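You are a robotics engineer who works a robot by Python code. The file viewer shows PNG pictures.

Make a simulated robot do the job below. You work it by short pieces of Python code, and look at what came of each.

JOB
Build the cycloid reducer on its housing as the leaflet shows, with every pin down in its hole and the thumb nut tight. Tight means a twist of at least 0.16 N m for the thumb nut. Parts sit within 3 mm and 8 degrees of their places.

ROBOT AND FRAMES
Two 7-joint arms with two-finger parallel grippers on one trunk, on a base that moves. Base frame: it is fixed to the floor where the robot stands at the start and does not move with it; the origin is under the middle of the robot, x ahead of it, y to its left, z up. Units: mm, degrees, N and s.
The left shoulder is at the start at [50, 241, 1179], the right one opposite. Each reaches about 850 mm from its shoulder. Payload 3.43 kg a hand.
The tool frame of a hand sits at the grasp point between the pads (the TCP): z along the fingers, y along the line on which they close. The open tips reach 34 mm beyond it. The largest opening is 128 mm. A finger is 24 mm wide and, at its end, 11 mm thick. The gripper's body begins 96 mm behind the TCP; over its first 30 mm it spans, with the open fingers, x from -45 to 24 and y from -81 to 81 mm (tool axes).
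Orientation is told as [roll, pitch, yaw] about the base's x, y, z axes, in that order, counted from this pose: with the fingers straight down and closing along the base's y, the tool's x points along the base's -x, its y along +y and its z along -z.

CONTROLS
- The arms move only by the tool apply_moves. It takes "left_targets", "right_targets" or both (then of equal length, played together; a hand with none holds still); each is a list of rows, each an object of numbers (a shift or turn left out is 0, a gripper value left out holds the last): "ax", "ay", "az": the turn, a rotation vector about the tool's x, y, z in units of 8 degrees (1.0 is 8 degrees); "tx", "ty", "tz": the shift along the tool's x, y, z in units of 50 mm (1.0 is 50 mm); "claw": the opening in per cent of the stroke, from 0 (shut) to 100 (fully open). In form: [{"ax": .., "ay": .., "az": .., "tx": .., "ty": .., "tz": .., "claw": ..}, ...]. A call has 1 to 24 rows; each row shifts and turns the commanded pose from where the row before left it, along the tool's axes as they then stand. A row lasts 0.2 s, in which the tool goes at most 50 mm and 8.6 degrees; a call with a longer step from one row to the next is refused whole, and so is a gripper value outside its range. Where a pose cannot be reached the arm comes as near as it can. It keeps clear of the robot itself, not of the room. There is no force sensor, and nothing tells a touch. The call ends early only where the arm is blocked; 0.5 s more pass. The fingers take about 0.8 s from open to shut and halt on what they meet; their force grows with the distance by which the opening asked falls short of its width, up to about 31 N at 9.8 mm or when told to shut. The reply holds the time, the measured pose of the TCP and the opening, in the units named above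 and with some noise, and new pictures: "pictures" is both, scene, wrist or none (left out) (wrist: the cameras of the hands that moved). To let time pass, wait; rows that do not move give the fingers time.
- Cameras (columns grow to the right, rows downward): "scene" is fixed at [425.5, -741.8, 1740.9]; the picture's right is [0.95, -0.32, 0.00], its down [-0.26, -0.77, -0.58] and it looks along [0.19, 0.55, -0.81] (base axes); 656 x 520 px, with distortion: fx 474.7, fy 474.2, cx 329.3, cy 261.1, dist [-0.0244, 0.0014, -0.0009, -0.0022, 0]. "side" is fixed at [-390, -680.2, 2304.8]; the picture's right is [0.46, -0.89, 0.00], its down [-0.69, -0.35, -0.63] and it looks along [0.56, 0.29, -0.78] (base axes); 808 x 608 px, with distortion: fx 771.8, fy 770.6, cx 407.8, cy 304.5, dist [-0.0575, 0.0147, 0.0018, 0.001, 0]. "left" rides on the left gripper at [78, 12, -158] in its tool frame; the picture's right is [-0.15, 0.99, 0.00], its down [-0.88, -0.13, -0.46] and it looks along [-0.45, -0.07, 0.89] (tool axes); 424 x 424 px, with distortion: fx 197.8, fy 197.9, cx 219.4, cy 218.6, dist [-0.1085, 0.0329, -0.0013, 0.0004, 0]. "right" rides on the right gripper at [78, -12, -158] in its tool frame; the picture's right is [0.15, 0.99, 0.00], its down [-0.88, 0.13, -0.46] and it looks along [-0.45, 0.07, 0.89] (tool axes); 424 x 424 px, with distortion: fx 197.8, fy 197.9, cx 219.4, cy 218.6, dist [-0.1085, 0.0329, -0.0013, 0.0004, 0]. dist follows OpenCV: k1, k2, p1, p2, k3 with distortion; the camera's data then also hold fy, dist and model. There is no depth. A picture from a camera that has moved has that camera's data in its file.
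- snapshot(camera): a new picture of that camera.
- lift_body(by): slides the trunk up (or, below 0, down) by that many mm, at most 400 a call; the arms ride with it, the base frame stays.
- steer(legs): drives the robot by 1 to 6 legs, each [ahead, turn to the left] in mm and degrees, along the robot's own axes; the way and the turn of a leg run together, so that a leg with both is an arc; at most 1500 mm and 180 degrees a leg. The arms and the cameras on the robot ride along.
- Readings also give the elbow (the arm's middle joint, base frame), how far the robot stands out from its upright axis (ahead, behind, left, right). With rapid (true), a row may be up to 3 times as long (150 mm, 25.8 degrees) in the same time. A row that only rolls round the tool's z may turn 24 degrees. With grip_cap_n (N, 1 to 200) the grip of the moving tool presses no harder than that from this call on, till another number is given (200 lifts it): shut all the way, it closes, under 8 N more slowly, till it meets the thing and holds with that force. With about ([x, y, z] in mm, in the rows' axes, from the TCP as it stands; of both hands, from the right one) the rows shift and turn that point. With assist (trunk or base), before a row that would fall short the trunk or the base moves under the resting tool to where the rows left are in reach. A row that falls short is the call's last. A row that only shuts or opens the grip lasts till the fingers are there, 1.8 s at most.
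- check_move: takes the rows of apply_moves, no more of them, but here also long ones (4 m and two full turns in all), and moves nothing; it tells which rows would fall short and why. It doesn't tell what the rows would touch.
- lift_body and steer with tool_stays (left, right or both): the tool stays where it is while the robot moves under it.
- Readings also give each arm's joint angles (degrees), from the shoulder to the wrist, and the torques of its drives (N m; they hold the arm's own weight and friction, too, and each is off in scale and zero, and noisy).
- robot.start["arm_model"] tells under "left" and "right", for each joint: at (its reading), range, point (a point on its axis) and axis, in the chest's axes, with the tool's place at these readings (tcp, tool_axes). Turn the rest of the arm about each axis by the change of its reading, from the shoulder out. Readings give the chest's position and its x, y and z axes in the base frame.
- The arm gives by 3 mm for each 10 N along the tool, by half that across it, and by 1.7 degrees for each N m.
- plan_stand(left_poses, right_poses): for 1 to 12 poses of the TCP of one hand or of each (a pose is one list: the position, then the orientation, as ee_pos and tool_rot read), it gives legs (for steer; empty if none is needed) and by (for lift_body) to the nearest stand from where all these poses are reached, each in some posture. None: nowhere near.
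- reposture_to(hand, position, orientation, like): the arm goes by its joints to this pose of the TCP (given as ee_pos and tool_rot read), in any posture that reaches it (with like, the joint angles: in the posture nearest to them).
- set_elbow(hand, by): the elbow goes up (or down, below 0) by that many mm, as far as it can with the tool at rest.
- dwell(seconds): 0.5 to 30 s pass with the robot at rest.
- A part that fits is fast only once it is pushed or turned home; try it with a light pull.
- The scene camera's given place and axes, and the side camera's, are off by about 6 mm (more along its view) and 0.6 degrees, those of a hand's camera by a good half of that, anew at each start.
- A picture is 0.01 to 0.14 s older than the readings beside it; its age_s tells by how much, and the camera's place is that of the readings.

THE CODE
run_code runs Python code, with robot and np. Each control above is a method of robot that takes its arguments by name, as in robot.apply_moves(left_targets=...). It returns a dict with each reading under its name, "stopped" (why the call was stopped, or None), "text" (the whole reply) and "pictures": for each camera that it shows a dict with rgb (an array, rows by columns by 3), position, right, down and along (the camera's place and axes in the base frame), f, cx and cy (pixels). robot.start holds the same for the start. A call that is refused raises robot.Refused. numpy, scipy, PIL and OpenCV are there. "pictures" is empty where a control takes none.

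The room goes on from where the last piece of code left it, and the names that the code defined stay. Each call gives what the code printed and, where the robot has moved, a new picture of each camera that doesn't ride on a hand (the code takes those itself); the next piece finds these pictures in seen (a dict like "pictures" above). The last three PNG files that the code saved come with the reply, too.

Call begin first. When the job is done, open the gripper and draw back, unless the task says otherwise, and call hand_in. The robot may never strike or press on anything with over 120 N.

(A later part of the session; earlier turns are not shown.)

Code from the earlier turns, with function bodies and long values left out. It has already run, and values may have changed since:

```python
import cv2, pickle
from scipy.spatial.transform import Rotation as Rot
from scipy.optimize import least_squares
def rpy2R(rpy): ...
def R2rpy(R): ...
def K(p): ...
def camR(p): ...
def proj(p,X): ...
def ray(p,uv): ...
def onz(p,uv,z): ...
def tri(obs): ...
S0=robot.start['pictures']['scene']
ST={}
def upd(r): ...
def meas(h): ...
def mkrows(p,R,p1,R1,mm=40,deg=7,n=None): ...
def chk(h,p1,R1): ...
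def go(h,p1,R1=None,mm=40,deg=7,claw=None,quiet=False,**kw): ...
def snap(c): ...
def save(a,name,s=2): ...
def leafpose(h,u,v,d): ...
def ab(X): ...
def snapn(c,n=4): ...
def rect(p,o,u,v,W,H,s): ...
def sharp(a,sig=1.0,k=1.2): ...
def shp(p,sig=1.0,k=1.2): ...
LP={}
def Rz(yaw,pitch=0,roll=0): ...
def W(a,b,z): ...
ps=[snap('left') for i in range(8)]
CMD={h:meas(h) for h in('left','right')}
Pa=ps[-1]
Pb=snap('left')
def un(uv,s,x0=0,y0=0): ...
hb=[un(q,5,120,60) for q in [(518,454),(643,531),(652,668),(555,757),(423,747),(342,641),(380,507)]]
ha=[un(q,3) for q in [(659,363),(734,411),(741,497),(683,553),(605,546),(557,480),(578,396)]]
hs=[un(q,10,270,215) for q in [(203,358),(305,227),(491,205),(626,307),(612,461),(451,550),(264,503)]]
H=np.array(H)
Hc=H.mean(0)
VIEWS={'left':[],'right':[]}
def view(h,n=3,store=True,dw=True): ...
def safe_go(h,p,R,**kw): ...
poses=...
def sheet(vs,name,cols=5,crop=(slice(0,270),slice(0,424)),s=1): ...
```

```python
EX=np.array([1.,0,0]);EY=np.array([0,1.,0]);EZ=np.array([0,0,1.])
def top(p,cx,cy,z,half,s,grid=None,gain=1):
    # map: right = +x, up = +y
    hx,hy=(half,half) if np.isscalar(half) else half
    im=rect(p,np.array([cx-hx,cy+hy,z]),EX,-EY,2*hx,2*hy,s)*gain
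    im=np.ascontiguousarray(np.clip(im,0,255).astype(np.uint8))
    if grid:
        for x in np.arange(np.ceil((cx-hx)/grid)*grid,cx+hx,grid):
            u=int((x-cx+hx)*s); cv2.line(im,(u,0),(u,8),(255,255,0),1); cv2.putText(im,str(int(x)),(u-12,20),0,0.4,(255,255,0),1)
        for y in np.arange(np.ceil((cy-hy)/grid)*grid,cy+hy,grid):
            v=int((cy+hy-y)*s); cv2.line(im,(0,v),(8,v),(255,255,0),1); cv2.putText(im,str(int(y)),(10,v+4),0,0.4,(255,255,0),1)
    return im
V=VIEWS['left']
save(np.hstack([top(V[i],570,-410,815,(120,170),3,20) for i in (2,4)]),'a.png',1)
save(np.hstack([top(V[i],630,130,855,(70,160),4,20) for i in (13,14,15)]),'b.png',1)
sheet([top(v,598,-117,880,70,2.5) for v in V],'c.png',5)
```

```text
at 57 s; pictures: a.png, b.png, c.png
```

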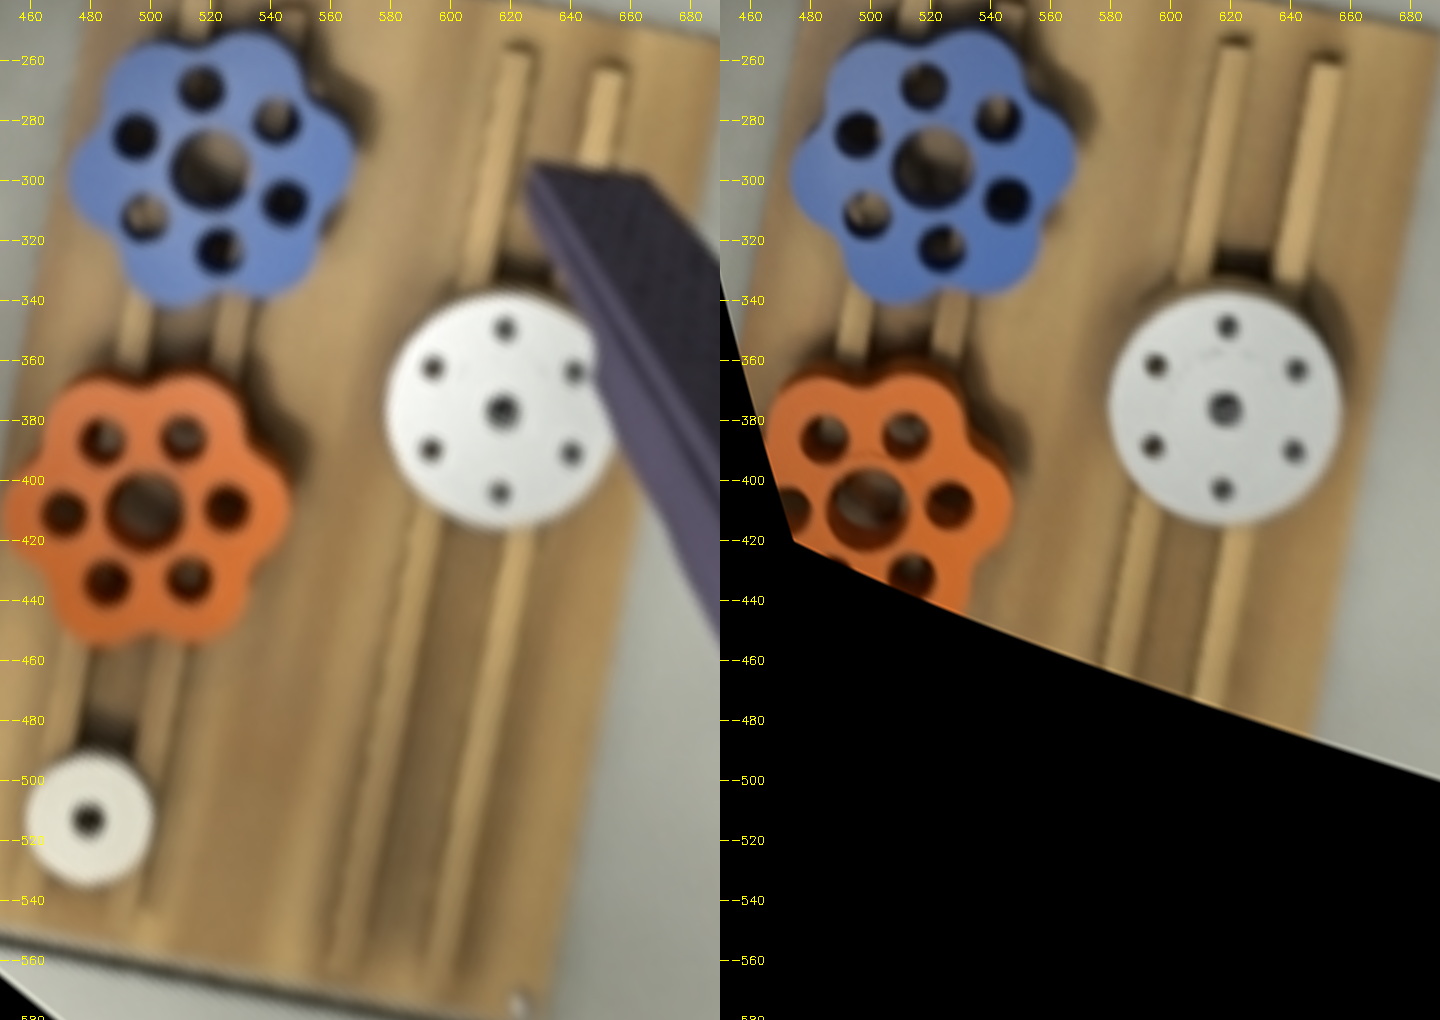

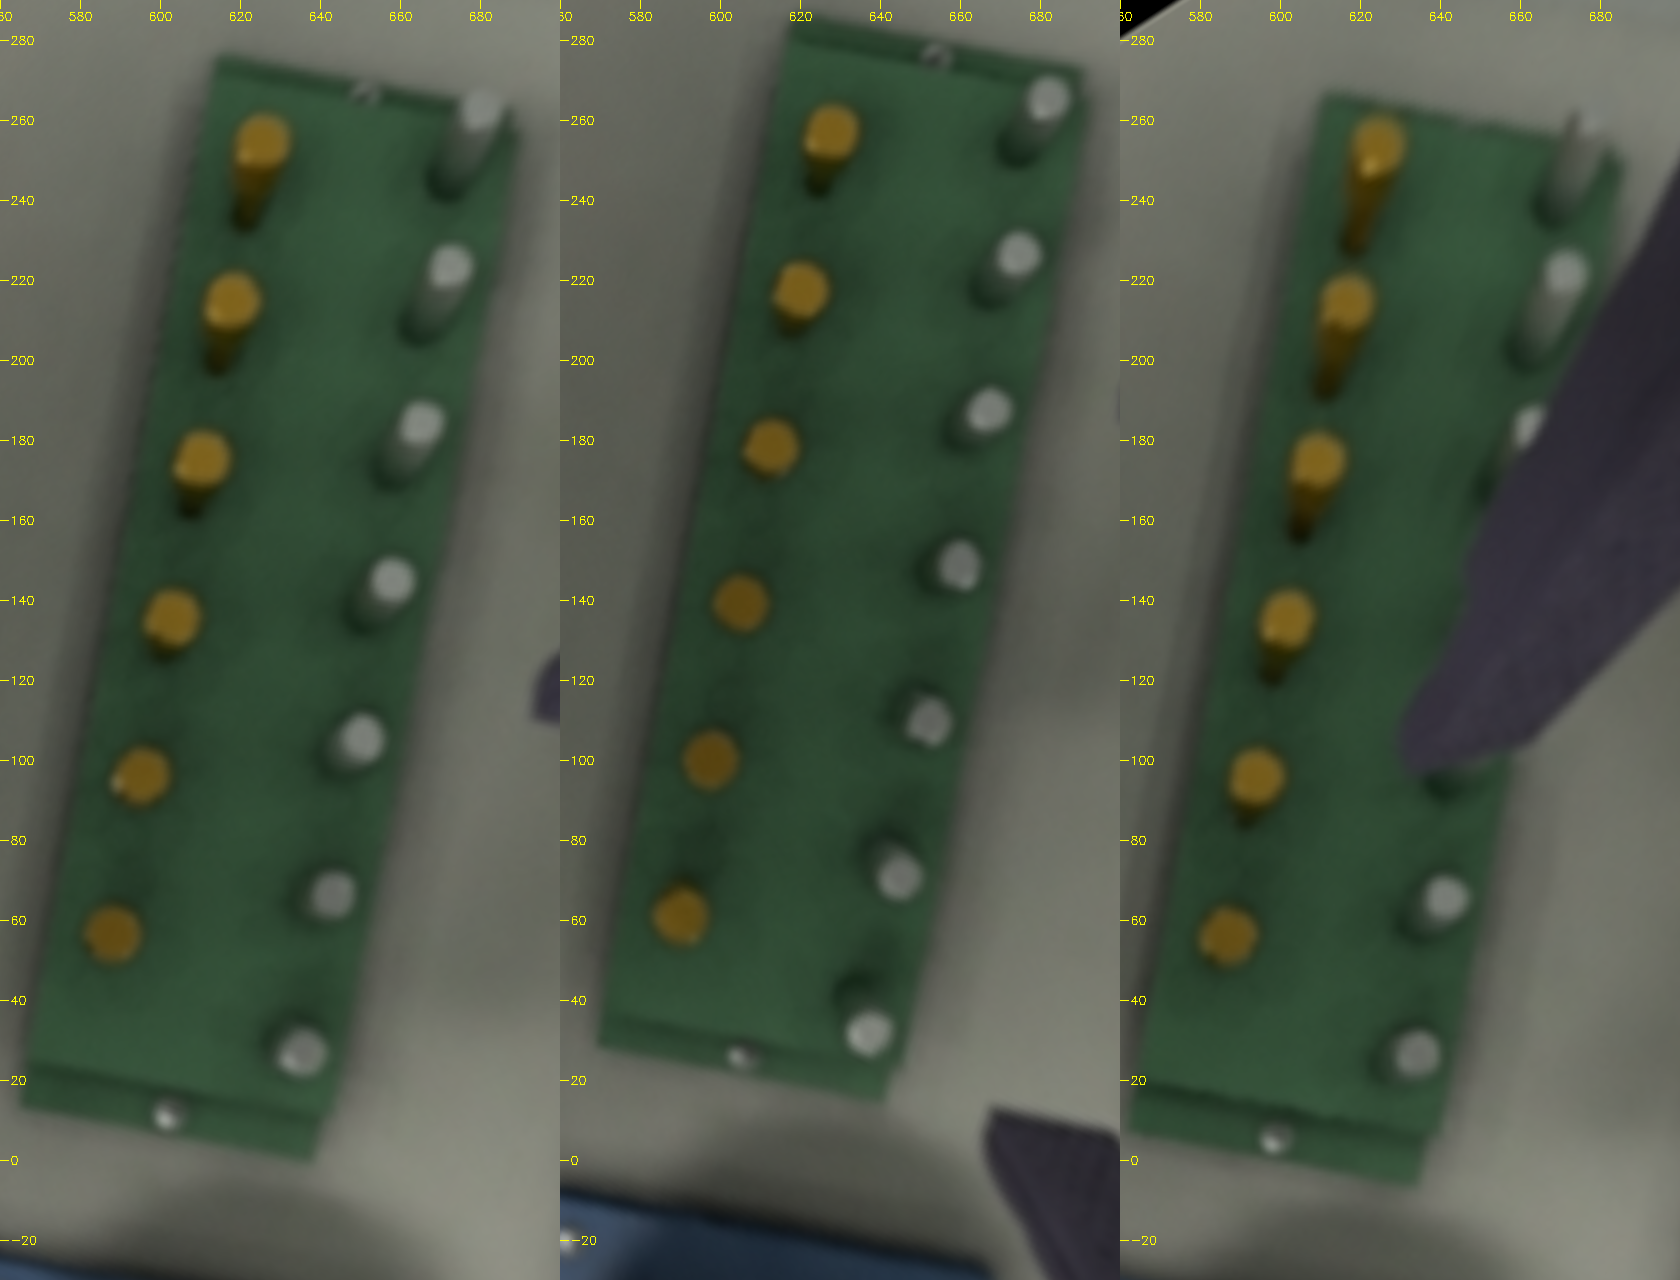

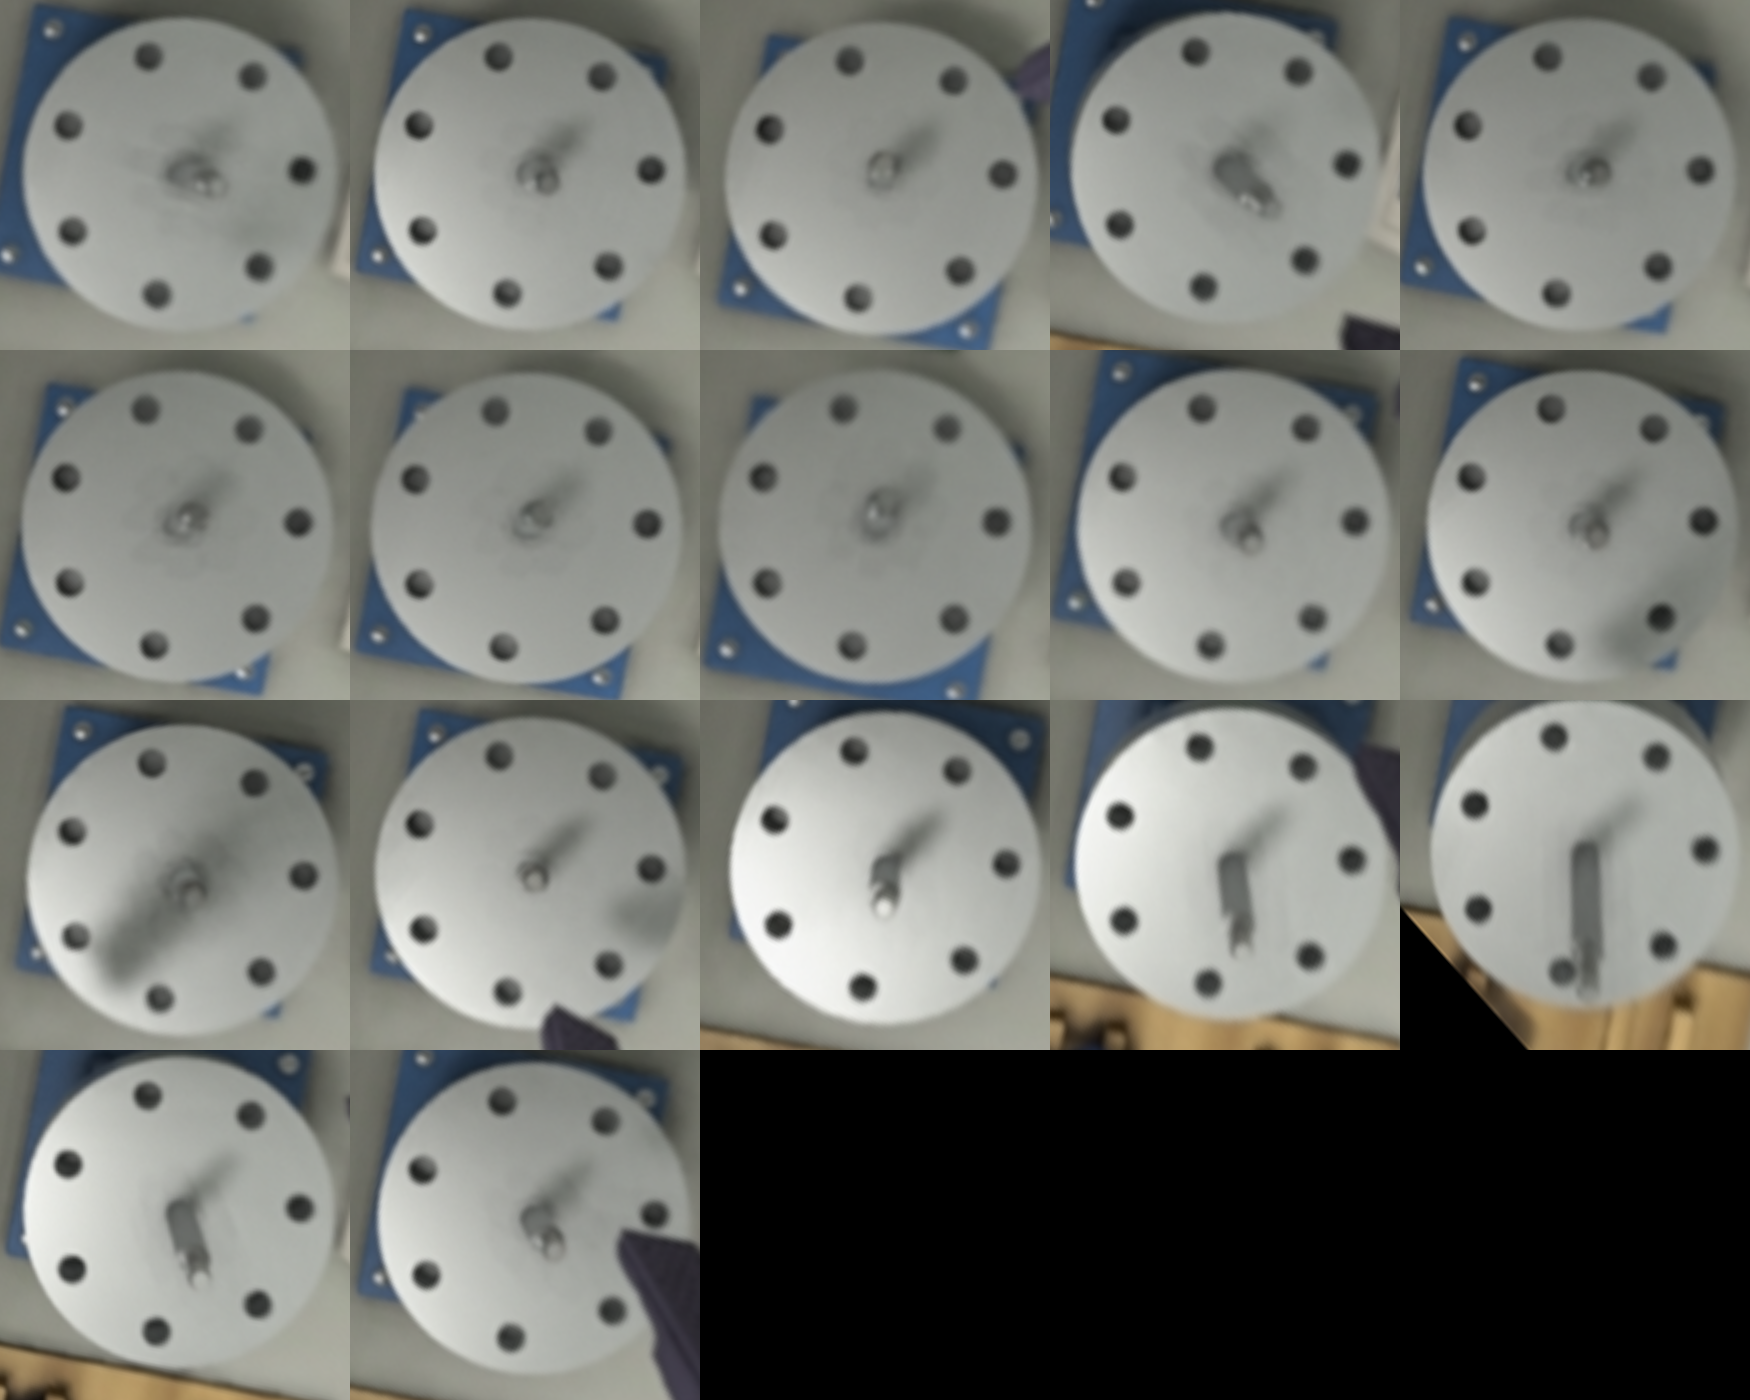

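```python
from scipy import ndimage as ndi
CH={'g':np.array([1,1,1])/3.,'b':np.array([-0.3,0,1.]),'o':np.array([1,0,-0.3]),'r':np.array([1.,0,0]),'y':np.array([1,0,-1.])}
def chan(p,ch):
    key='_'+ch
    if key not in p: p[key]=ndi.spline_filter(p['rgb'].astype(np.float64)@CH[ch],3)
    return p[key]
def samp(p,ch,X):
    uv=proj(p,X.reshape(-1,3))
    return ndi.map_coordinates(chan(p,ch),[uv[:,1],uv[:,0]],order=3,prefilter=False,mode='nearest').reshape(X.shape[:-1])
def inview(p,X,m=6):
    X=np.atleast_2d(X); uv=proj(p,X); c=(X-p['position'])@camR(p).T; h,w=p['rgb'].shape[:2]
    return (c[:,2]>0)&(np.hypot(c[:,0],c[:,1])<1.8*c[:,2])&(uv[:,0]>m)&(uv[:,0]<w-m)&(uv[:,1]>m)&(uv[:,1]<h-m)
def circfit(p,C,r,pol,ch='g',search=0,win=2.0,ux=EX,uy=EY,angs=None,fixr=False,nit=3):
    # pol=+1: dark inside
    C=np.array(C,float)
    th=np.linspace(0,2*np.pi,36,endpoint=False) if angs is None else np.radians(angs)
    D=np.cos(th)[:,None]*ux+np.sin(th)[:,None]*uy
    if search>0:
        g=np.arange(-search,search+.01,0.7); G=(g[:,None,None]*ux+g[None,:,None]*uy).reshape(-1,3)
        Dd=D[::2]
        d=pol*(samp(p,ch,C+G[:,None]+Dd*(r+1))-samp(p,ch,C+G[:,None]+Dd*(r-1)))
        sc=np.sqrt(np.abs(d))*np.sign(d); C=C+G[np.argmax(sc.mean(1))]
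    rr=r
    for it in range(nit):
        t=np.arange(-win,win+.001,0.1)
        X=C+D[:,None]*(rr+t)[None,:,None]
        g=pol*(samp(p,ch,X+D[:,None]*0.4)-samp(p,ch,X-D[:,None]*0.4))/0.8
        i=np.argmax(g,1); gm=g[np.arange(len(th)),i]; ok=(i>0)&(i<len(t)-1)&(gm>0.25*np.median(gm))&(gm>1)
        if ok.sum()<max(5,len(th)*0.4): return None
        e=t[i]+rr
        A=np.c_[np.cos(th),np.sin(th),np.ones(len(th))]; w=ok*1.
        if fixr: A=A[:,:2]; e=e-rr
        for k in range(5):
            s=np.linalg.lstsq(A*w[:,None],e*w,rcond=None)[0]; res=e-A@s; w=ok/np.sqrt(1+(res/0.3)**2)
        C=C+s[0]*ux+s[1]*uy
        if not fixr: rr=s[2]
    return dict(C=C,r=rr,rms=np.sqrt(np.mean(res[ok]**2)),frac=ok.mean(),g=np.median(gm),gmin=np.percentile(gm,10))
def ring(c,r,a0,n,z): return [np.array([c[0]+r*np.cos(np.radians(a0+360/n*i)),c[1]+r*np.sin(np.radians(a0+360/n*i)),z]) for i in range(n)]
FE={}
for i,X in enumerate(ring((600,-116.5),47.5,2,7,889)): FE['h%d'%i]=[X,5.4,1,'g']
for i,X in enumerate(ring((520,-296),27.3,36.5,6,815)): FE['b%d'%i]=[X,7.7,1,'b']
for i,X in enumerate(ring((498.5,-410),27.3,2,6,815)): FE['o%d'%i]=[X,7.7,1,'o']
for i,X in enumerate(ring((617.5,-376.5),27.3,28,6,815)): FE['g%d'%i]=[X,3.7,1,'g']
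for i in range(6): FE['p%d'%i]=[np.array([587.5+7.45*i,55.5+39.3*i,863]),6.8,-1,'y']
for i in range(7): FE['s%d'%i]=[np.array([633.5+7.45*i,26.5+39.3*i,863]),5.2,-1,'g']
def detect(v,FE,search=4,names=None):
    out={}
    for k,(X,r,pol,ch) in FE.items():
        if names is not None and k not in names: continue
        if not inview(v,X,10)[0]: continue
        if proj(v,X)[0,1]>250: continue
        f=circfit(v,X,r,pol,ch,search)
        if f and f['rms']<0.35 and f['frac']>0.85 and abs(f['r']-r)<0.9 and f['g']>4: out[k]=(proj(v,f['C'])[0],f)
    return out
for v in V:
    v['obs']=detect(v,FE,5); print(len(v['obs']),' '.join(v['obs']))
for pre in 'hbogps':
    L=[f for v in V for k,(u,f) in v['obs'].items() if k[0]==pre]; print(pre,len(L),np.mean([f['r'] for f in L]),np.mean([f['rms'] for f in L]))
```

```text
25 h0 h1 h2 h3 h4 h5 h6 b0 b1 b2 b3 b4 b5 o0 o1 o2 o3 o4 o5 g0 g1 g2 g3 g4 g5
25 h0 h1 h2 h3 h4 h5 h6 b0 b1 b2 b3 b4 b5 o0 o1 o2 o3 o4 o5 g0 g1 g2 g3 g4 g5
25 h0 h1 h2 h3 h4 h5 h6 b0 b1 b2 b3 b4 b5 o0 o1 o2 o3 o4 o5 g0 g1 g2 g3 g4 g5
27 h0 h1 h2 h3 h4 h5 h6 b0 b1 b2 b3 b5 o0 o1 g0 g1 g2 g3 g4 g5 p0 p1 p2 p3 s0 s1 s2
22 h0 h1 h2 h3 h4 h5 h6 b0 b1 b2 b3 b4 b5 o0 o1 o2 g0 g1 g2 g3 g4 g5
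14 h0 h1 h2 h3 h4 h5 h6 b0 b1 b5 g0 g1 g2 g5
9 h0 h1 h2 h3 h4 h5 h6 b0 b1
19 h0 h1 h2 h3 h4 h5 h6 b0 b1 b2 b3 b4 b5 g0 g1 g2 g3 g4 g5
26 h0 h1 h2 h3 h4 h5 h6 b0 b1 b2 b3 b4 b5 o0 o1 o2 o3 o5 g0 g1 g2 g3 g4 g5 p0 s0
17 h0 h1 h2 h3 h4 h5 h6 b0 b1 b2 b3 b4 b5 o0 o1 o2 o3
9 h0 h1 h2 h3 h4 h5 h6 b0 b5
16 h0 h1 h2 h3 h4 h5 h6 b0 b1 b2 b3 b4 b5 o0 o1 o2
27 h0 h1 h2 h3 h4 h5 h6 b0 b1 b2 b3 b4 b5 o1 g0 g1 g2 g3 g4 g5 p0 p1 p2 s0 s1 s2 s3
20 b0 b1 b2 b5 g0 g1 g2 g3 g4 g5 p0 p1 p2 p3 p4 s0 s1 s3 s4 s5
9 p0 p1 p2 p3 p4 p5 s4 s5 s6
8 h1 h2 b0 b1 p0 p1 s0 s1
19 h0 h1 h2 h3 h4 h5 h6 b0 b1 b2 b5 g0 g1 g2 g5 p0 s0 s1 s2
h 100 5.223260541137514 0.08662926231841497
b 76 7.613358068636599 0.1692764018451558
o 36 7.475406300760254 0.15673581213347887
g 62 3.1717735756104206 0.12209051413568224
p 22 6.473390837508395 0.22189065257038132
s 21 5.055980305227844 0.19173158588677378
at 57 s; pictures: none, as the robot has not moved
```

```python
def nominal(h):
    s=1 if h=='left' else -1
    t=np.array([78,12*s,-158.])
    Ms=[v['raw'][1]@v['meas'][1] for v in VIEWS[h]]  # rows: cam axes in tool frame
    return t,Rot.from_matrix(np.array(Ms)).mean().as_matrix()
NOM={'left':nominal('left')}
print(NOM['left'][1]*100)
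print('cam pos in tool', np.mean([v['meas'][1].T@(v['raw'][0]-v['meas'][0]) for v in V],0),np.std([v['meas'][1].T@(v['raw'][0]-v['meas'][0]) for v in V],0))
print('cam pos in cmd tool', np.mean([v['cmd'][1].T@(v['raw'][0]-v['cmd'][0]) for v in V],0),np.std([v['cmd'][1].T@(v['raw'][0]-v['cmd'][0]) for v in V],0))
def setcam(v,p,R,mount):
    t,M=mount; v['position']=p+R@t; A=M@R.T; v['right'],v['down'],v['along']=A; v['tool']=(p,R); return v
def rv(x): return Rot.from_rotvec(np.radians(x)).as_matrix()
def lg(R): return np.degrees(Rot.from_matrix(R).as_rotvec())
def toolraw(v):
    t,M=NOM[v['hand']]; R=v['raw'][1].T@M; R=Rot.from_matrix(R).as_matrix(); return v['raw'][0]-R@t,R
from scipy.sparse import lil_matrix
def BA(views,FE,MOUNT,src=(('meas',0.8,0.15),('cmd',0.8,0.15)),spx=0.15,fixF=()):
    names=sorted({k for v in views for k in v['obs']}); hands=sorted({v['hand'] for v in views})
    names=[k for k in names if sum(k in v['obs'] for v in views)>=2 or k in fixF]
    nv=len(views); nf=len(names); o1=6*len(hands); o2=o1+6*nv
    F0=np.array([FE[k][0] for k in names]); x0=np.zeros(o2+3*nf)
    idx=[[names.index(k) for k in v['obs'] if k in names] for v in views]
    uv=[np.array([v['obs'][names[j]][0] for j in ii]).reshape(-1,2) for v,ii in zip(views,idx)]
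    srcs=[[(toolraw(v) if s=='raw' else v[s]) for s,_,_ in src] for v in views]
    def unpack(x):
        mt={h:(NOM[h][0]+x[6*i:6*i+3],NOM[h][1]@rv(x[6*i+3:6*i+6])) for i,h in enumerate(hands)}
        ps=[(v['cmd'][0]+x[o1+6*i:o1+6*i+3],rv(x[o1+6*i+3:o1+6*i+6])@v['cmd'][1]) for i,v in enumerate(views)]
        return mt,ps,F0+x[o2:].reshape(-1,3)
    fx=np.array([50. if k in fixF else 0.01 for k in names])
    def f(x,parts=False):
        mt,ps,F=unpack(x); out=[x[:o1]/np.tile([4,4,4,.6,.6,.6],len(hands))]; px=[]
        for i,v in enumerate(views):
            c=setcam({k:v[k] for k in('f','fy','cx','cy','dist')},*ps[i],mt[v['hand']])
            e=(proj(c,F[idx[i]])-uv[i]).ravel() if len(idx[i]) else np.zeros(0); px.append(e)
            e=e/spx; out.append(e/np.sqrt(1+(e/2)**2)**0.5)
            for (s,sp,sr),(p,R) in zip(src,srcs[i]): out+= [(ps[i][0]-p)/sp,lg(ps[i][1]@R.T)/sr]
        out.append((x[o2:].reshape(-1,3)*fx[:,None]).ravel())
        return px if parts else np.concatenate(out)
    m=len(f(x0)); Sp=lil_matrix((m,len(x0)),dtype=int); Sp[:o1,:o1]=1; r=o1
    for i,v in enumerate(views):
        n=2*len(idx[i]); Sp[r:r+n,:o1]=1; Sp[r:r+n+6*len(src),o1+6*i:o1+6*i+6]=1
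        for a,j in enumerate(idx[i]): Sp[r+2*a:r+2*a+2,o2+3*j:o2+3*j+3]=1
        r+=n+6*len(src)
    for j in range(3*nf): Sp[r+j,o2+j]=1
    from scipy.optimize._numdiff import approx_derivative,group_columns
    Sp=Sp.tocsr(); gr=group_columns(Sp); x=x0
    for it in range(14):
        J=approx_derivative(f,x,method='2-point',abs_step=1e-5,sparsity=(Sp,gr)).toarray(); e=f(x)
        dx=-np.linalg.solve(J.T@J+1e-6*np.eye(len(x)),J.T@e); x=x+dx
        if np.abs(dx).max()<2e-3: break
    cov=np.linalg.inv(J.T@J); sd=np.sqrt(np.diag(cov))
    mt,ps,F=unpack(x)
    for h in hands: MOUNT[h]=mt[h]
    for v,pp in zip(views,ps): setcam(v,*pp,mt[v['hand']])
    for k,X in zip(names,F): FE[k][0]=X
    print('mount delta',x[:o1],'sd',sd[:o1],'px rms',np.sqrt(np.mean(np.concatenate(f(x,True))**2)),'feat sd',np.median(sd[o2:].reshape(-1,3),0))
    for s in('cmd','meas','raw'):
        E=np.array([np.r_[pp[0]-q[0],lg(pp[1]@q[1].T)] for v,pp in zip(views,ps) for q in [toolraw(v) if s=='raw' else v[s]]])
        print(s,'mean',E.mean(0),'sd',E.std(0))
MOUNT={}
BA(V,FE,MOUNT,src=(('meas',1.2,0.2),('cmd',1.2,0.2),('raw',1.2,0.2)))
for v in V: v['obs']=detect(v,FE,2)
print([len(v['obs']) for v in V])
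BA(V,FE,MOUNT,src=(('meas',1.2,0.2),('cmd',1.2,0.2),('raw',1.2,0.2)))
for k in FE: print(k,FE[k][0])
```

```text
[[-14.68  98.92   0.01]
 [-88.07 -13.07 -45.52]
 [-45.03  -6.69  89.04]]
cam pos in tool [  76.9    10.96 -157.33] [1.15 0.82 0.96]
cam pos in cmd tool [  77.5    11.61 -157.43] [0.99 1.11 0.86]
mount delta [ 1.15 -0.86 -2.42 -0.14 -0.01  0.2 ] sd [0.45 0.49 1.47 0.08 0.07 0.13] px rms 0.23892672293738187 feat sd [0.7  0.91 1.77]
cmd mean [ 0.15 -0.07 -0.04 -0.02 -0.08 -0.06] sd [0.63 0.65 0.71 0.13 0.11 0.13]
meas mean [ 0.48 -0.6  -0.3   0.02  0.04  0.03] sd [0.54 0.72 0.6  0.05 0.06 0.08]
raw mean [-0.63  0.67  0.34  0.01  0.04  0.03] sd [0.67 0.57 0.53 0.05 0.05 0.06]
[32, 30, 30, 29, 24, 15, 10, 20, 29, 22, 10, 24, 28, 27, 17, 13, 21]
mount delta [ 1.19 -0.75 -2.55 -0.15 -0.01  0.18] sd [0.42 0.45 1.45 0.07 0.06 0.13] px rms 0.051457091283538405 feat sd [0.66 0.77 1.62]
cmd mean [ 0.15 -0.07 -0.04 -0.02 -0.08 -0.06] sd [0.61 0.68 0.68 0.13 0.11 0.14]
meas mean [ 0.48 -0.6  -0.3   0.02  0.04  0.03] sd [0.54 0.7  0.55 0.05 0.06 0.08]
raw mean [-0.63  0.67  0.34  0.01  0.04  0.03] sd [0.7  0.55 0.58 0.04 0.05 0.05]
h0 [ 649.64 -115.9   874.5 ]
h1 [629.29 -77.56 874.41]
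h2 [586.65 -69.54 874.34]
h3 [553.86 -97.91 874.49]
h4 [ 555.58 -141.28  874.63]
h5 [ 590.46 -166.98  874.76]
h6 [ 632.38 -155.76  874.57]
b0 [ 541.99 -280.23  820.38]
b1 [ 517.39 -269.62  820.23]
b2 [ 495.64 -285.61  820.52]
b3 [ 498.71 -312.31  820.27]
b4 [ 523.49 -323.34  820.33]
b5 [ 545.04 -307.21  820.53]
o0 [ 526.12 -408.59  820.22]
o1 [ 511.7  -385.48  820.31]
o2 [ 484.82 -386.92  820.  ]
o3 [ 472.24 -410.84  820.16]
o4 [ 486.74 -433.05  820.89]
o5 [ 513.69 -432.24  820.31]
g0 [ 641.24 -363.13  820.16]
g1 [ 618.2  -348.95  820.14]
g2 [ 594.45 -361.87  820.04]
g3 [ 593.71 -388.8   820.14]
g4 [ 616.68 -402.77  820.4 ]
g5 [ 640.37 -390.05  820.22]
p0 [586.6   56.78 843.76]
p1 [594.18  98.1  843.86]
p2 [601.93 139.51 843.7 ]
p3 [609.68 180.67 844.21]
p4 [617.25 221.84 844.49]
p5 [624.75 252.   863.  ]
s0 [636.84  25.8  842.35]
s1 [644.58  67.39 842.19]
s2 [652.64 109.42 841.14]
s3 [660.02 150.29 841.66]
s4 [667.51 191.18 842.18]
s5 [675.06 232.45 842.51]
s6 [678.2 262.3 863. ]
at 57 s; pictures: none, as the robot has not moved
```

```python
del FE['p5'],FE['s6']
FE['p5']=[2*FE['p4'][0]-FE['p3'][0],6.5,-1,'y']; FE['s6']=[2*FE['s5'][0]-FE['s4'][0],5.1,-1,'g']
for k in FE: FE[k][1]={'h':5.25,'b':7.6,'o':7.5,'g':3.2,'p':6.5,'s':5.05}[k[0]]
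HC=np.mean([FE['h%d'%i][0] for i in range(7)],0); print(HC,ab(HC),[np.linalg.norm(FE['h%d'%i][0]-HC).round(2) for i in range(7)])
def prior(v):
    a=v['meas'];b=toolraw(v);c=v['cmd']
    return (a[0]+b[0]+c[0])/3, Rot.from_matrix([a[1],b[1],c[1]]).mean([1,1,0.15]).as_matrix()
def locate(v,names=None,search=2.5,verbose=True,spx=0.1):
    p0,R0_=prior(v); mt=MOUNT[v['hand']]; setcam(v,p0,R0_,mt)
    for it in range(2):
        v['obs']=detect(v,FE,search if it==0 else 0,names)
        ks=list(v['obs'])
        if not ks: print('no features'); return v
        F=np.array([FE[k][0] for k in ks]); uv=np.array([v['obs'][k][0] for k in ks])
        def f(x):
            setcam(v,p0+x[:3],rv(x[3:])@R0_,mt); e=(proj(v,F)-uv).ravel()/spx
            return np.r_[e/(1+(e/2)**2)**0.25,x[:3]/0.6,x[3:]/0.06]
        s=least_squares(f,np.zeros(6)); f(s.x)
    e=proj(v,F)-uv
    if verbose: print('loc n=%d rms %.2f'%(len(ks),np.sqrt((e**2).mean())),'tool',v['tool'][0],'-cmd',v['tool'][0]-v['cmd'][0],lg(v['tool'][1]@v['cmd'][1].T),'-prior',s.x)
    return v
def look(h,n=3,names=None,**kw): return locate(view(h,n),names,**kw)
go('left',W(611,100,980),Rz(80),quiet=True)
cl=[]
for a,b,z,yaw,pit,rol in [(611,90,920,80,0,0),(611,140,905,80,0,0),(570,130,905,80,0,0),(611,130,905,80,-12,0)]:
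    if safe_go('left',W(a,b,z),Rz(yaw,pit,rol),quiet=True): cl.append(look('left',6))
go('left',W(611,120,980),Rz(80),quiet=True)
sheet(cl,'a.png',2,s=2)
```

```text
[ 599.7  -117.85  874.53] [[611.05 -11.92 874.53]] [np.float64(49.98), np.float64(49.99), np.float64(50.04), np.float64(49.99), np.float64(49.95), np.float64(50.0), np.float64(50.06)]
loc n=9 rms 0.09 tool [619.21 -17.22 919.81] -cmd [ 1.87  0.25 -0.19] [ 0.02  0.1  -0.11] -prior [ 0.88  0.11  0.01  0.04 -0.02  0.07]
loc n=6 rms 0.09 tool [628.56  30.75 904.43] -cmd [ 2.53 -1.03 -0.57] [ 0.1   0.12 -0.14] -prior [ 0.98 -0.47  0.02  0.04 -0.01  0.04]
loc n=8 rms 0.08 tool [586.16  29.05 904.29] -cmd [ 2.24  0.   -0.71] [ 0.06  0.19 -0.11] -prior [ 1.1  -0.47 -0.24  0.03  0.01  0.04]
loc n=7 rms 0.10 tool [626.38  20.93 904.13] -cmd [ 2.09 -0.99 -0.87] [ 0.    0.16 -0.03] -prior [ 1.06 -0.24 -0.33  0.08 -0.02  0.02]
at 66 s; pictures: scene, side, a.png
```

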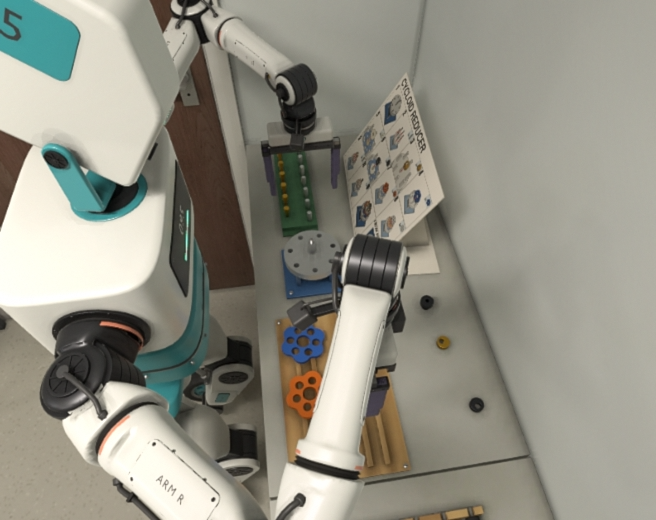

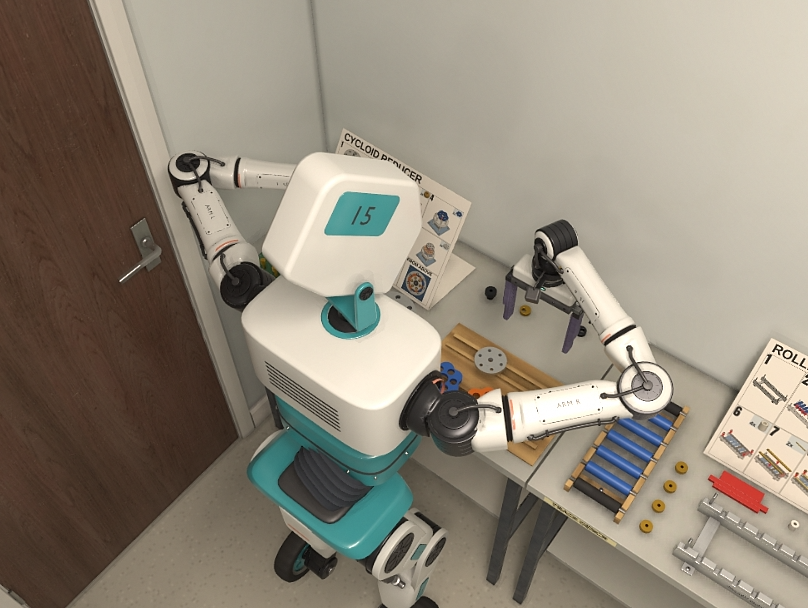

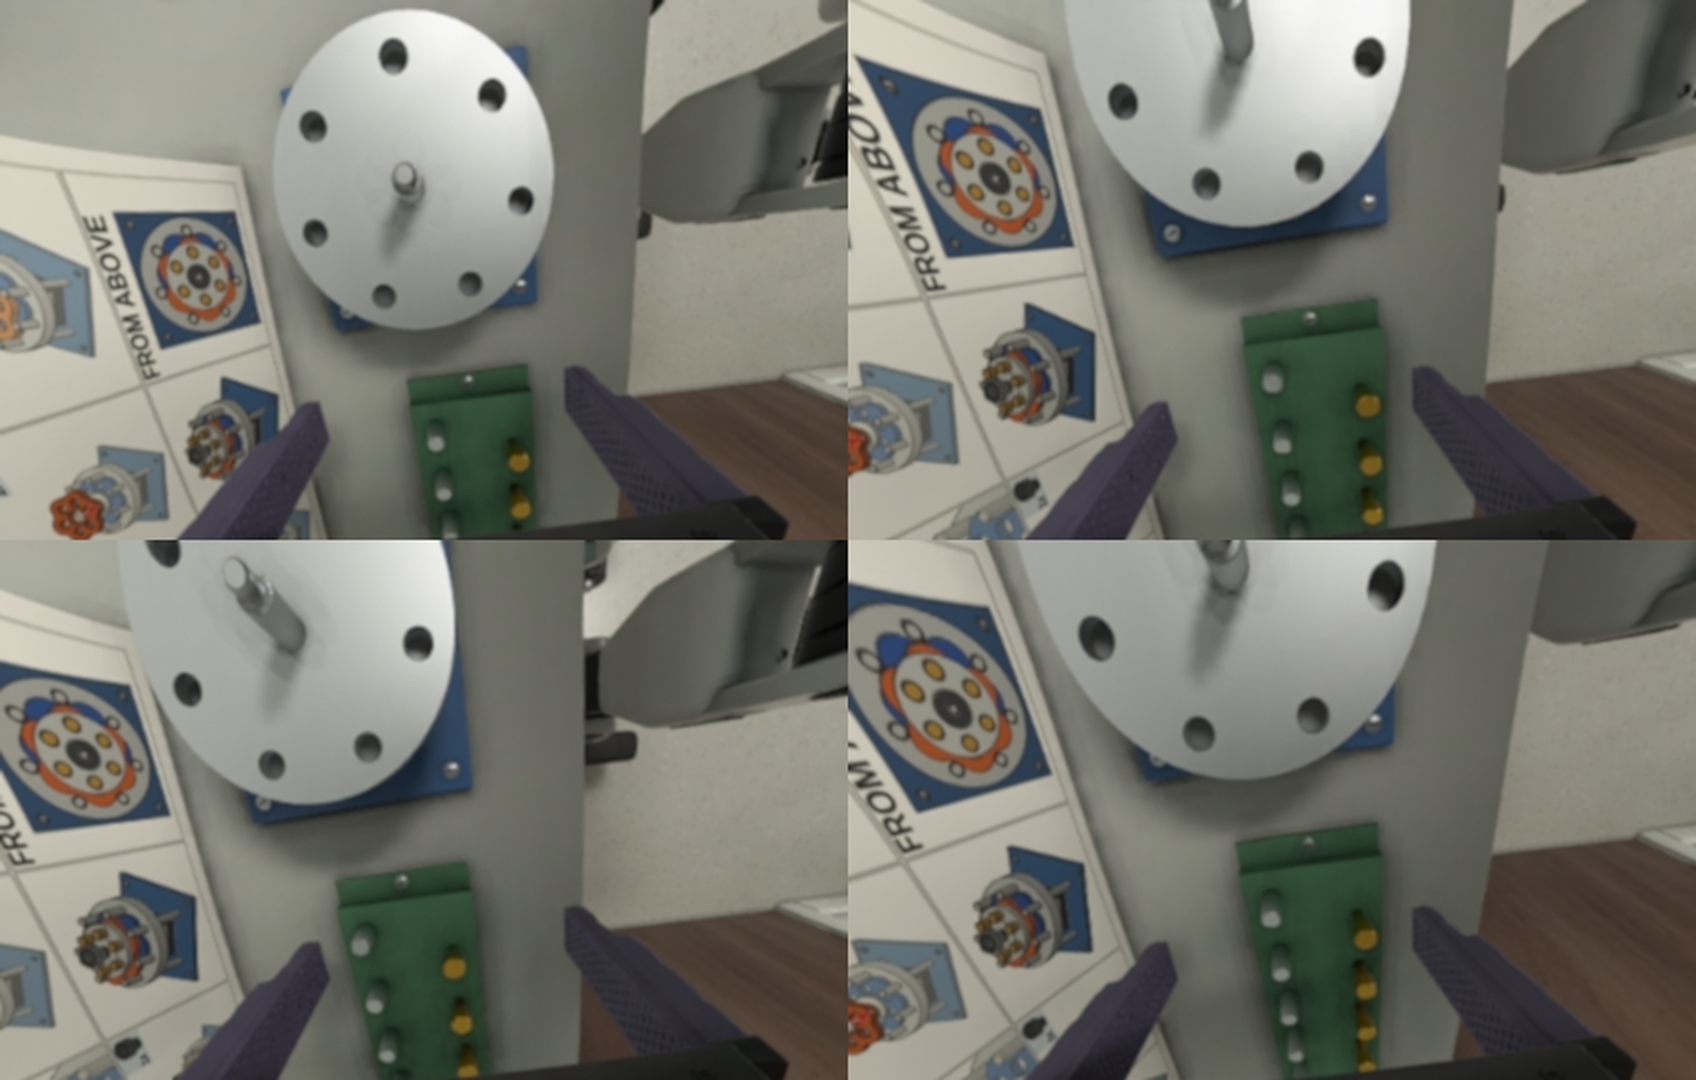

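```python
def zoom(p,X,half,s,gain=1,sh=True):
    u,v=proj(p,X)[0]; g=(np.arange(int(2*half*s))+.5)/s-half
    gu,gv=np.meshgrid(u+g,v+g); a=sharp(p['rgb']) if sh else p['rgb'].astype(np.float32)
    return np.clip(cv2.remap(a,gu.astype(np.float32),gv.astype(np.float32),cv2.INTER_CUBIC)*gain,0,255)
def side(p,C,hw,z0,z1,s,gain=1,ticks=True):
    d=np.array(C,float)-p['position']; d[2]=0; d/=np.linalg.norm(d); u=np.cross(d,EZ)
    im=rect(shp(p),np.array([C[0],C[1],z1])-u*hw,u,-EZ,2*hw,z1-z0,s)*gain
    im=np.ascontiguousarray(np.clip(im,0,255).astype(np.uint8))
    if ticks:
        for z in np.arange(np.ceil(z0/5)*5,z1,5):
            y=int((z1-z)*s); cv2.line(im,(0,y),(10,y),(255,255,0),1); cv2.putText(im,str(int(z)),(12,y+4),0,0.4,(255,255,0),1)
        cv2.putText(im,'az %d'%np.degrees(np.arctan2(-d[1],-d[0])),(50,14),0,0.45,(255,255,0),1)
    return im
sheet([zoom(v,HC+[0,0,30],30,8) for v in (cl[0],cl[2],V[13],V[14],V[15],V[3])],'a.png',3)
sheet([side(v,HC,15,865,935,10) for v in (cl[2],V[13],V[14],V[15],V[3],LP['br'])][:5],'b.png',5)
sheet([side(v,FE[k][0],15,800,855,10,1.5) for v,k in ((V[15],'s5'),(V[15],'p5'),(V[13],'s6'),(V[13],'p5'),(V[11],'p1'))],'c.png',5)
```

```text
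at 66 s; pictures: a.png, b.png, c.png
```

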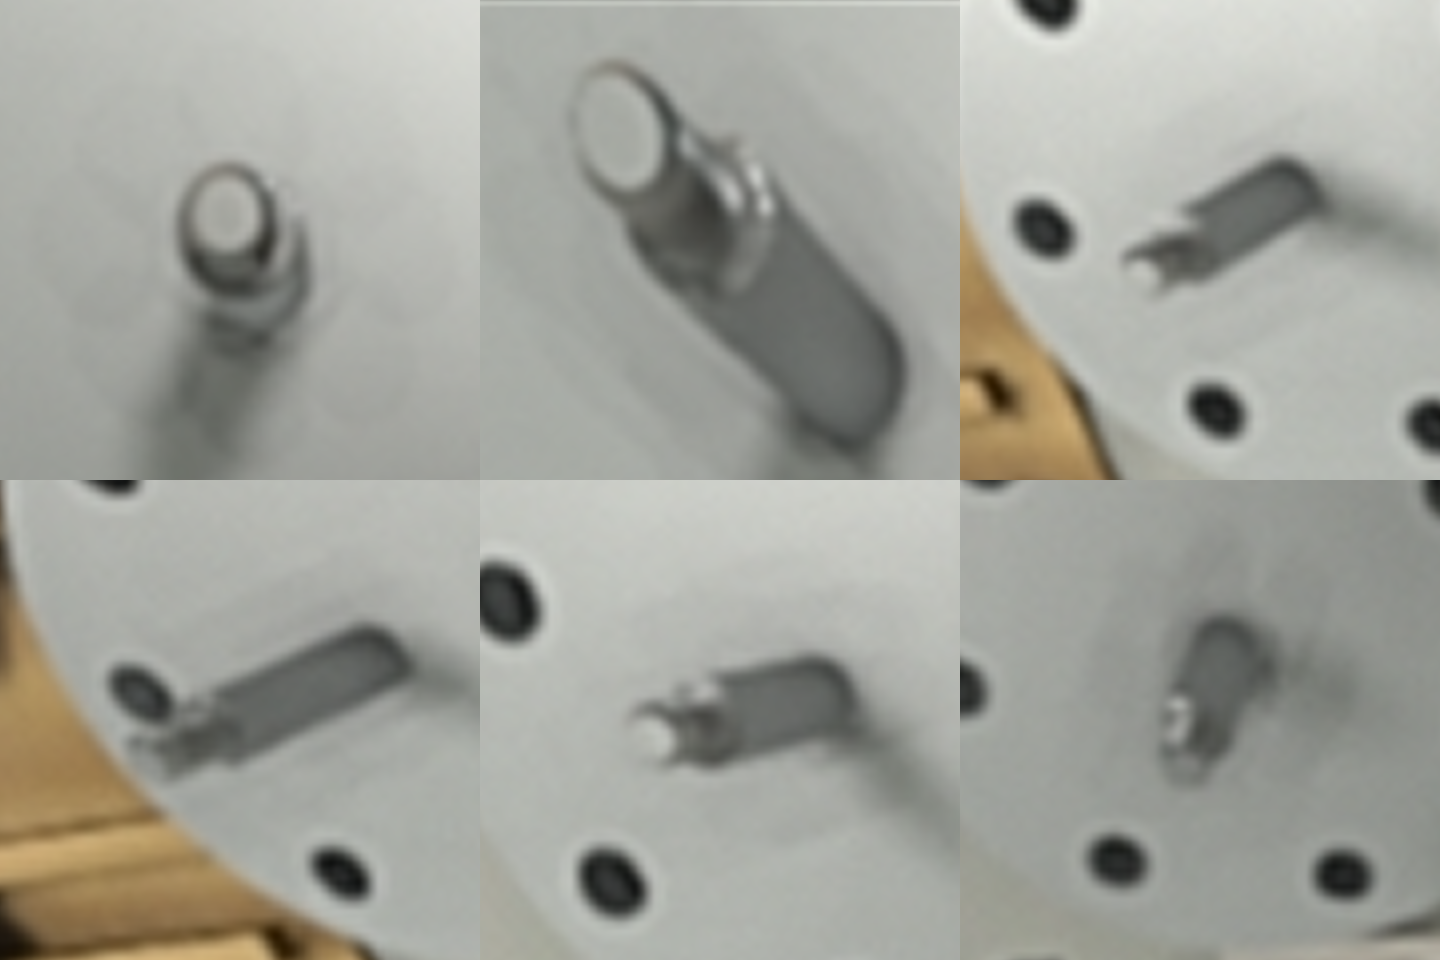

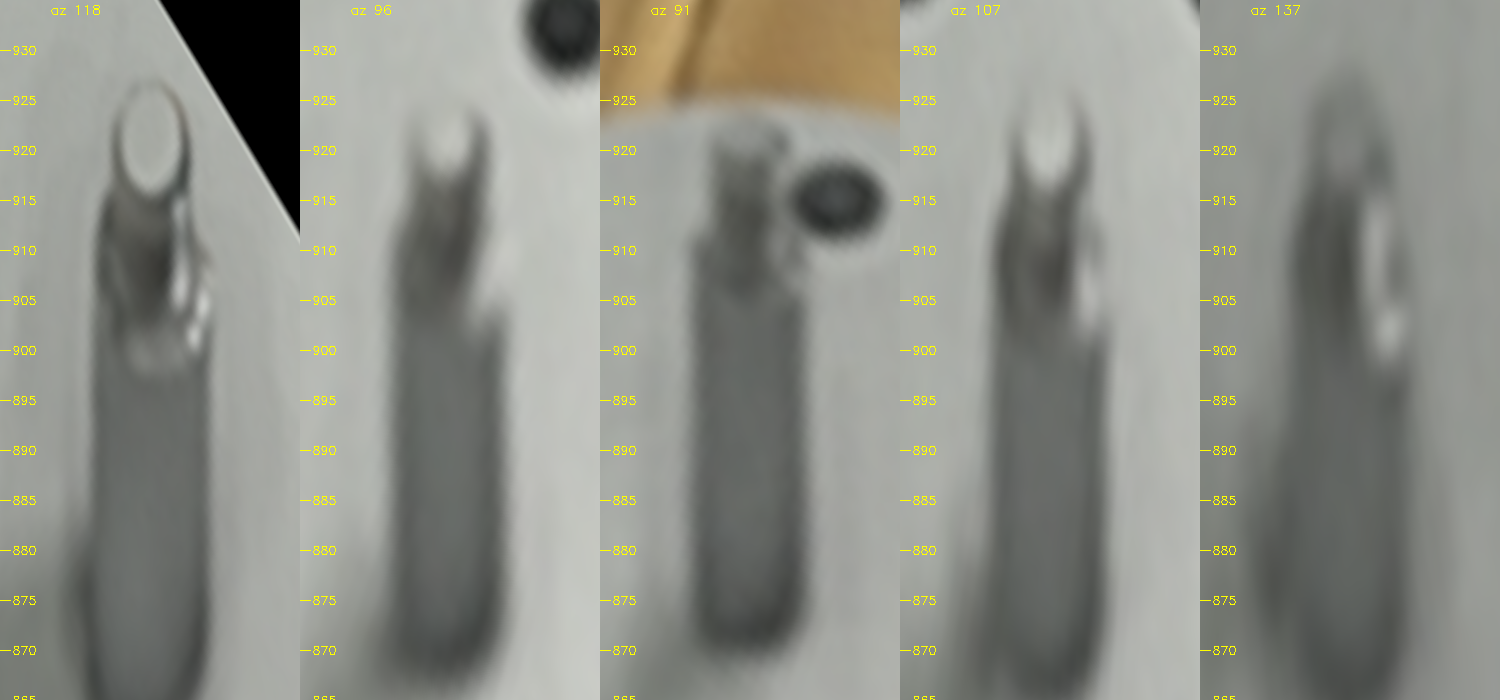

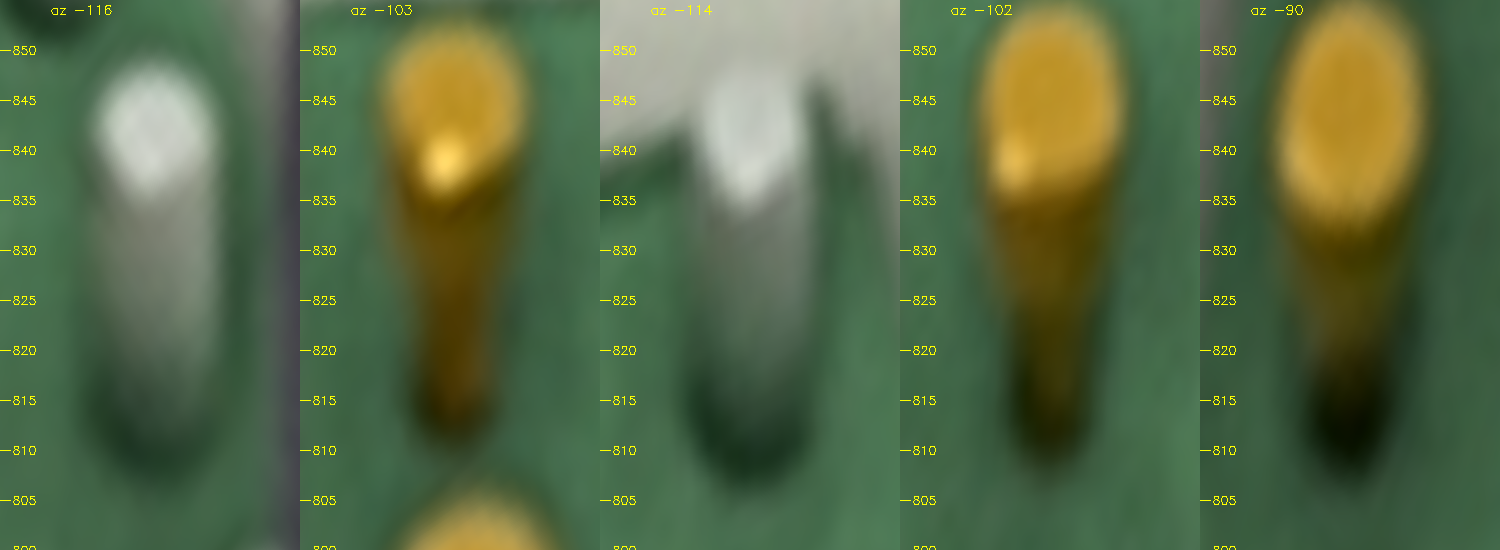

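```python
go('left',W(610,270,1020),Rz(-10),quiet=True); print(ST['stands out'])
CMD['right']=meas('right')
VR=VIEWS['right']
poses=[(640,-250,1000,-10,0,0),(640,-150,980,-10,0,0),(640,-40,985,-10,0,0),(620,-20,990,25,0,0),(650,-80,1010,10,10,0),(620,-60,1010,-10,-12,0),(640,-80,1000,-45,0,10),(620,-80,985,-80,0,0),(600,-100,1000,-110,0,-12),(580,-80,980,-145,0,0),(560,-50,985,-180,0,0),(580,-130,985,-145,-10,0),(600,-220,960,-100,0,0),(620,-260,930,-55,0,0),(630,-300,920,-10,0,0)]
for a,b,z,yaw,pit,rol in poses:
    if safe_go('right',W(a,b,z),Rz(yaw,pit,rol),quiet=True):
        v=view('right'); print(len(VR)-1,v['meas'][0]-v['cmd'][0],v['q'],ST['stands out'],ST['chest position'])
sheet(VR,'a.png',4)
```

```text
[434.0, 280.0, 609.0, 529.0]
0 [-0.76  2.34 -1.2 ] [ 95.7  29.8 -85.9 112.2 -82.7  94.3 -97.5] [429.0, 280.0, 609.0, 435.0] [224.6, -203.5, 1178.7]
1 [-2.33  1.66 -2.  ] [ 93.9  11.6 -87.7 100.6 -85.7  92.1 -91.3] [427.0, 280.0, 609.0, 331.0] [224.6, -203.5, 1178.7]
2 [-2.33  2.53  1.4 ] [ 94.9  -9.  -87.4  79.2 -85.6  92.5 -92. ] [425.0, 280.0, 609.0, 299.0] [224.6, -203.5, 1178.7]
3 [-1.71  1.16 -0.2 ] [  95.   -12.5  -86.5   78.5  -85.9   93.2 -124.4] [419.0, 280.0, 610.0, 301.0] [224.6, -203.4, 1178.7]
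4 [-3.23  0.86 -1.2 ] [  95.    -6.   -84.6   72.9  -77.8  101.1 -120.1] [474.0, 280.0, 610.0, 297.0] [224.6, -203.4, 1178.7]
5 [ 0.64 -0.35 -0.7 ] [100.8  -4.9 -88.1  95.9 -91.1  91.7 -79.7] [410.0, 280.0, 610.0, 296.0] [224.6, -203.5, 1178.7]
6 [-0.09  0.72 -0.6 ] [ 95.4   5.  -85.9  98.5 -90.5  85.7 -51.4] [437.0, 280.0, 610.0, 302.0] [224.6, -203.4, 1178.7]
7 [-0.19  1.25  0.6 ] [ 95.5  -1.2 -87.9  91.7 -84.4  91.6 -17.4] [443.0, 280.0, 610.0, 293.0] [224.6, -203.4, 1178.7]
8 [-1.72  1.87  0.  ] [ 94.1   3.4 -85.2  91.  -74.   93.3   8.1] [445.0, 280.0, 610.0, 299.0] [224.6, -203.4, 1178.7]
9 [-0.4  1.5 -0.1] [ 99.8  -1.6 -92.   99.  -80.8  86.2  54.7] [413.0, 280.0, 610.0, 293.0] [224.6, -203.5, 1179.1]
10 [-1.01  0.88  0.1 ] [102.4  -7.7 -92.5  95.7 -78.2  84.9  92.3] [408.0, 280.0, 610.0, 298.0] [224.6, -203.5, 1179.1]
11 [-2.11  1.74  0.8 ] [ 98.7   2.8 -91.4  98.1 -74.   94.1  49.9] [414.0, 280.0, 610.0, 298.0] [224.6, -203.4, 1179.1]
12 [-0.28  0.55 -1.5 ] [ 94.1  25.1 -91.1 118.  -86.5  88.8   2.4] [425.0, 280.0, 610.0, 408.0] [224.6, -203.4, 1179.1]
13 [-0.43  0.31  0.3 ] [ 90.3  32.8 -93.1 118.6 -91.4  87.  -49.8] [430.0, 280.0, 610.0, 450.0] [224.6, -203.4, 1179.1]
14 [-0.63  2.14 -1.2 ] [  89.5   39.8  -94.8  119.3  -92.7   85.5 -100.7] [419.0, 280.0, 610.0, 484.0] [223.8, -202.9, 1182.7]
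at 98 s; pictures: scene, side, a.png
```

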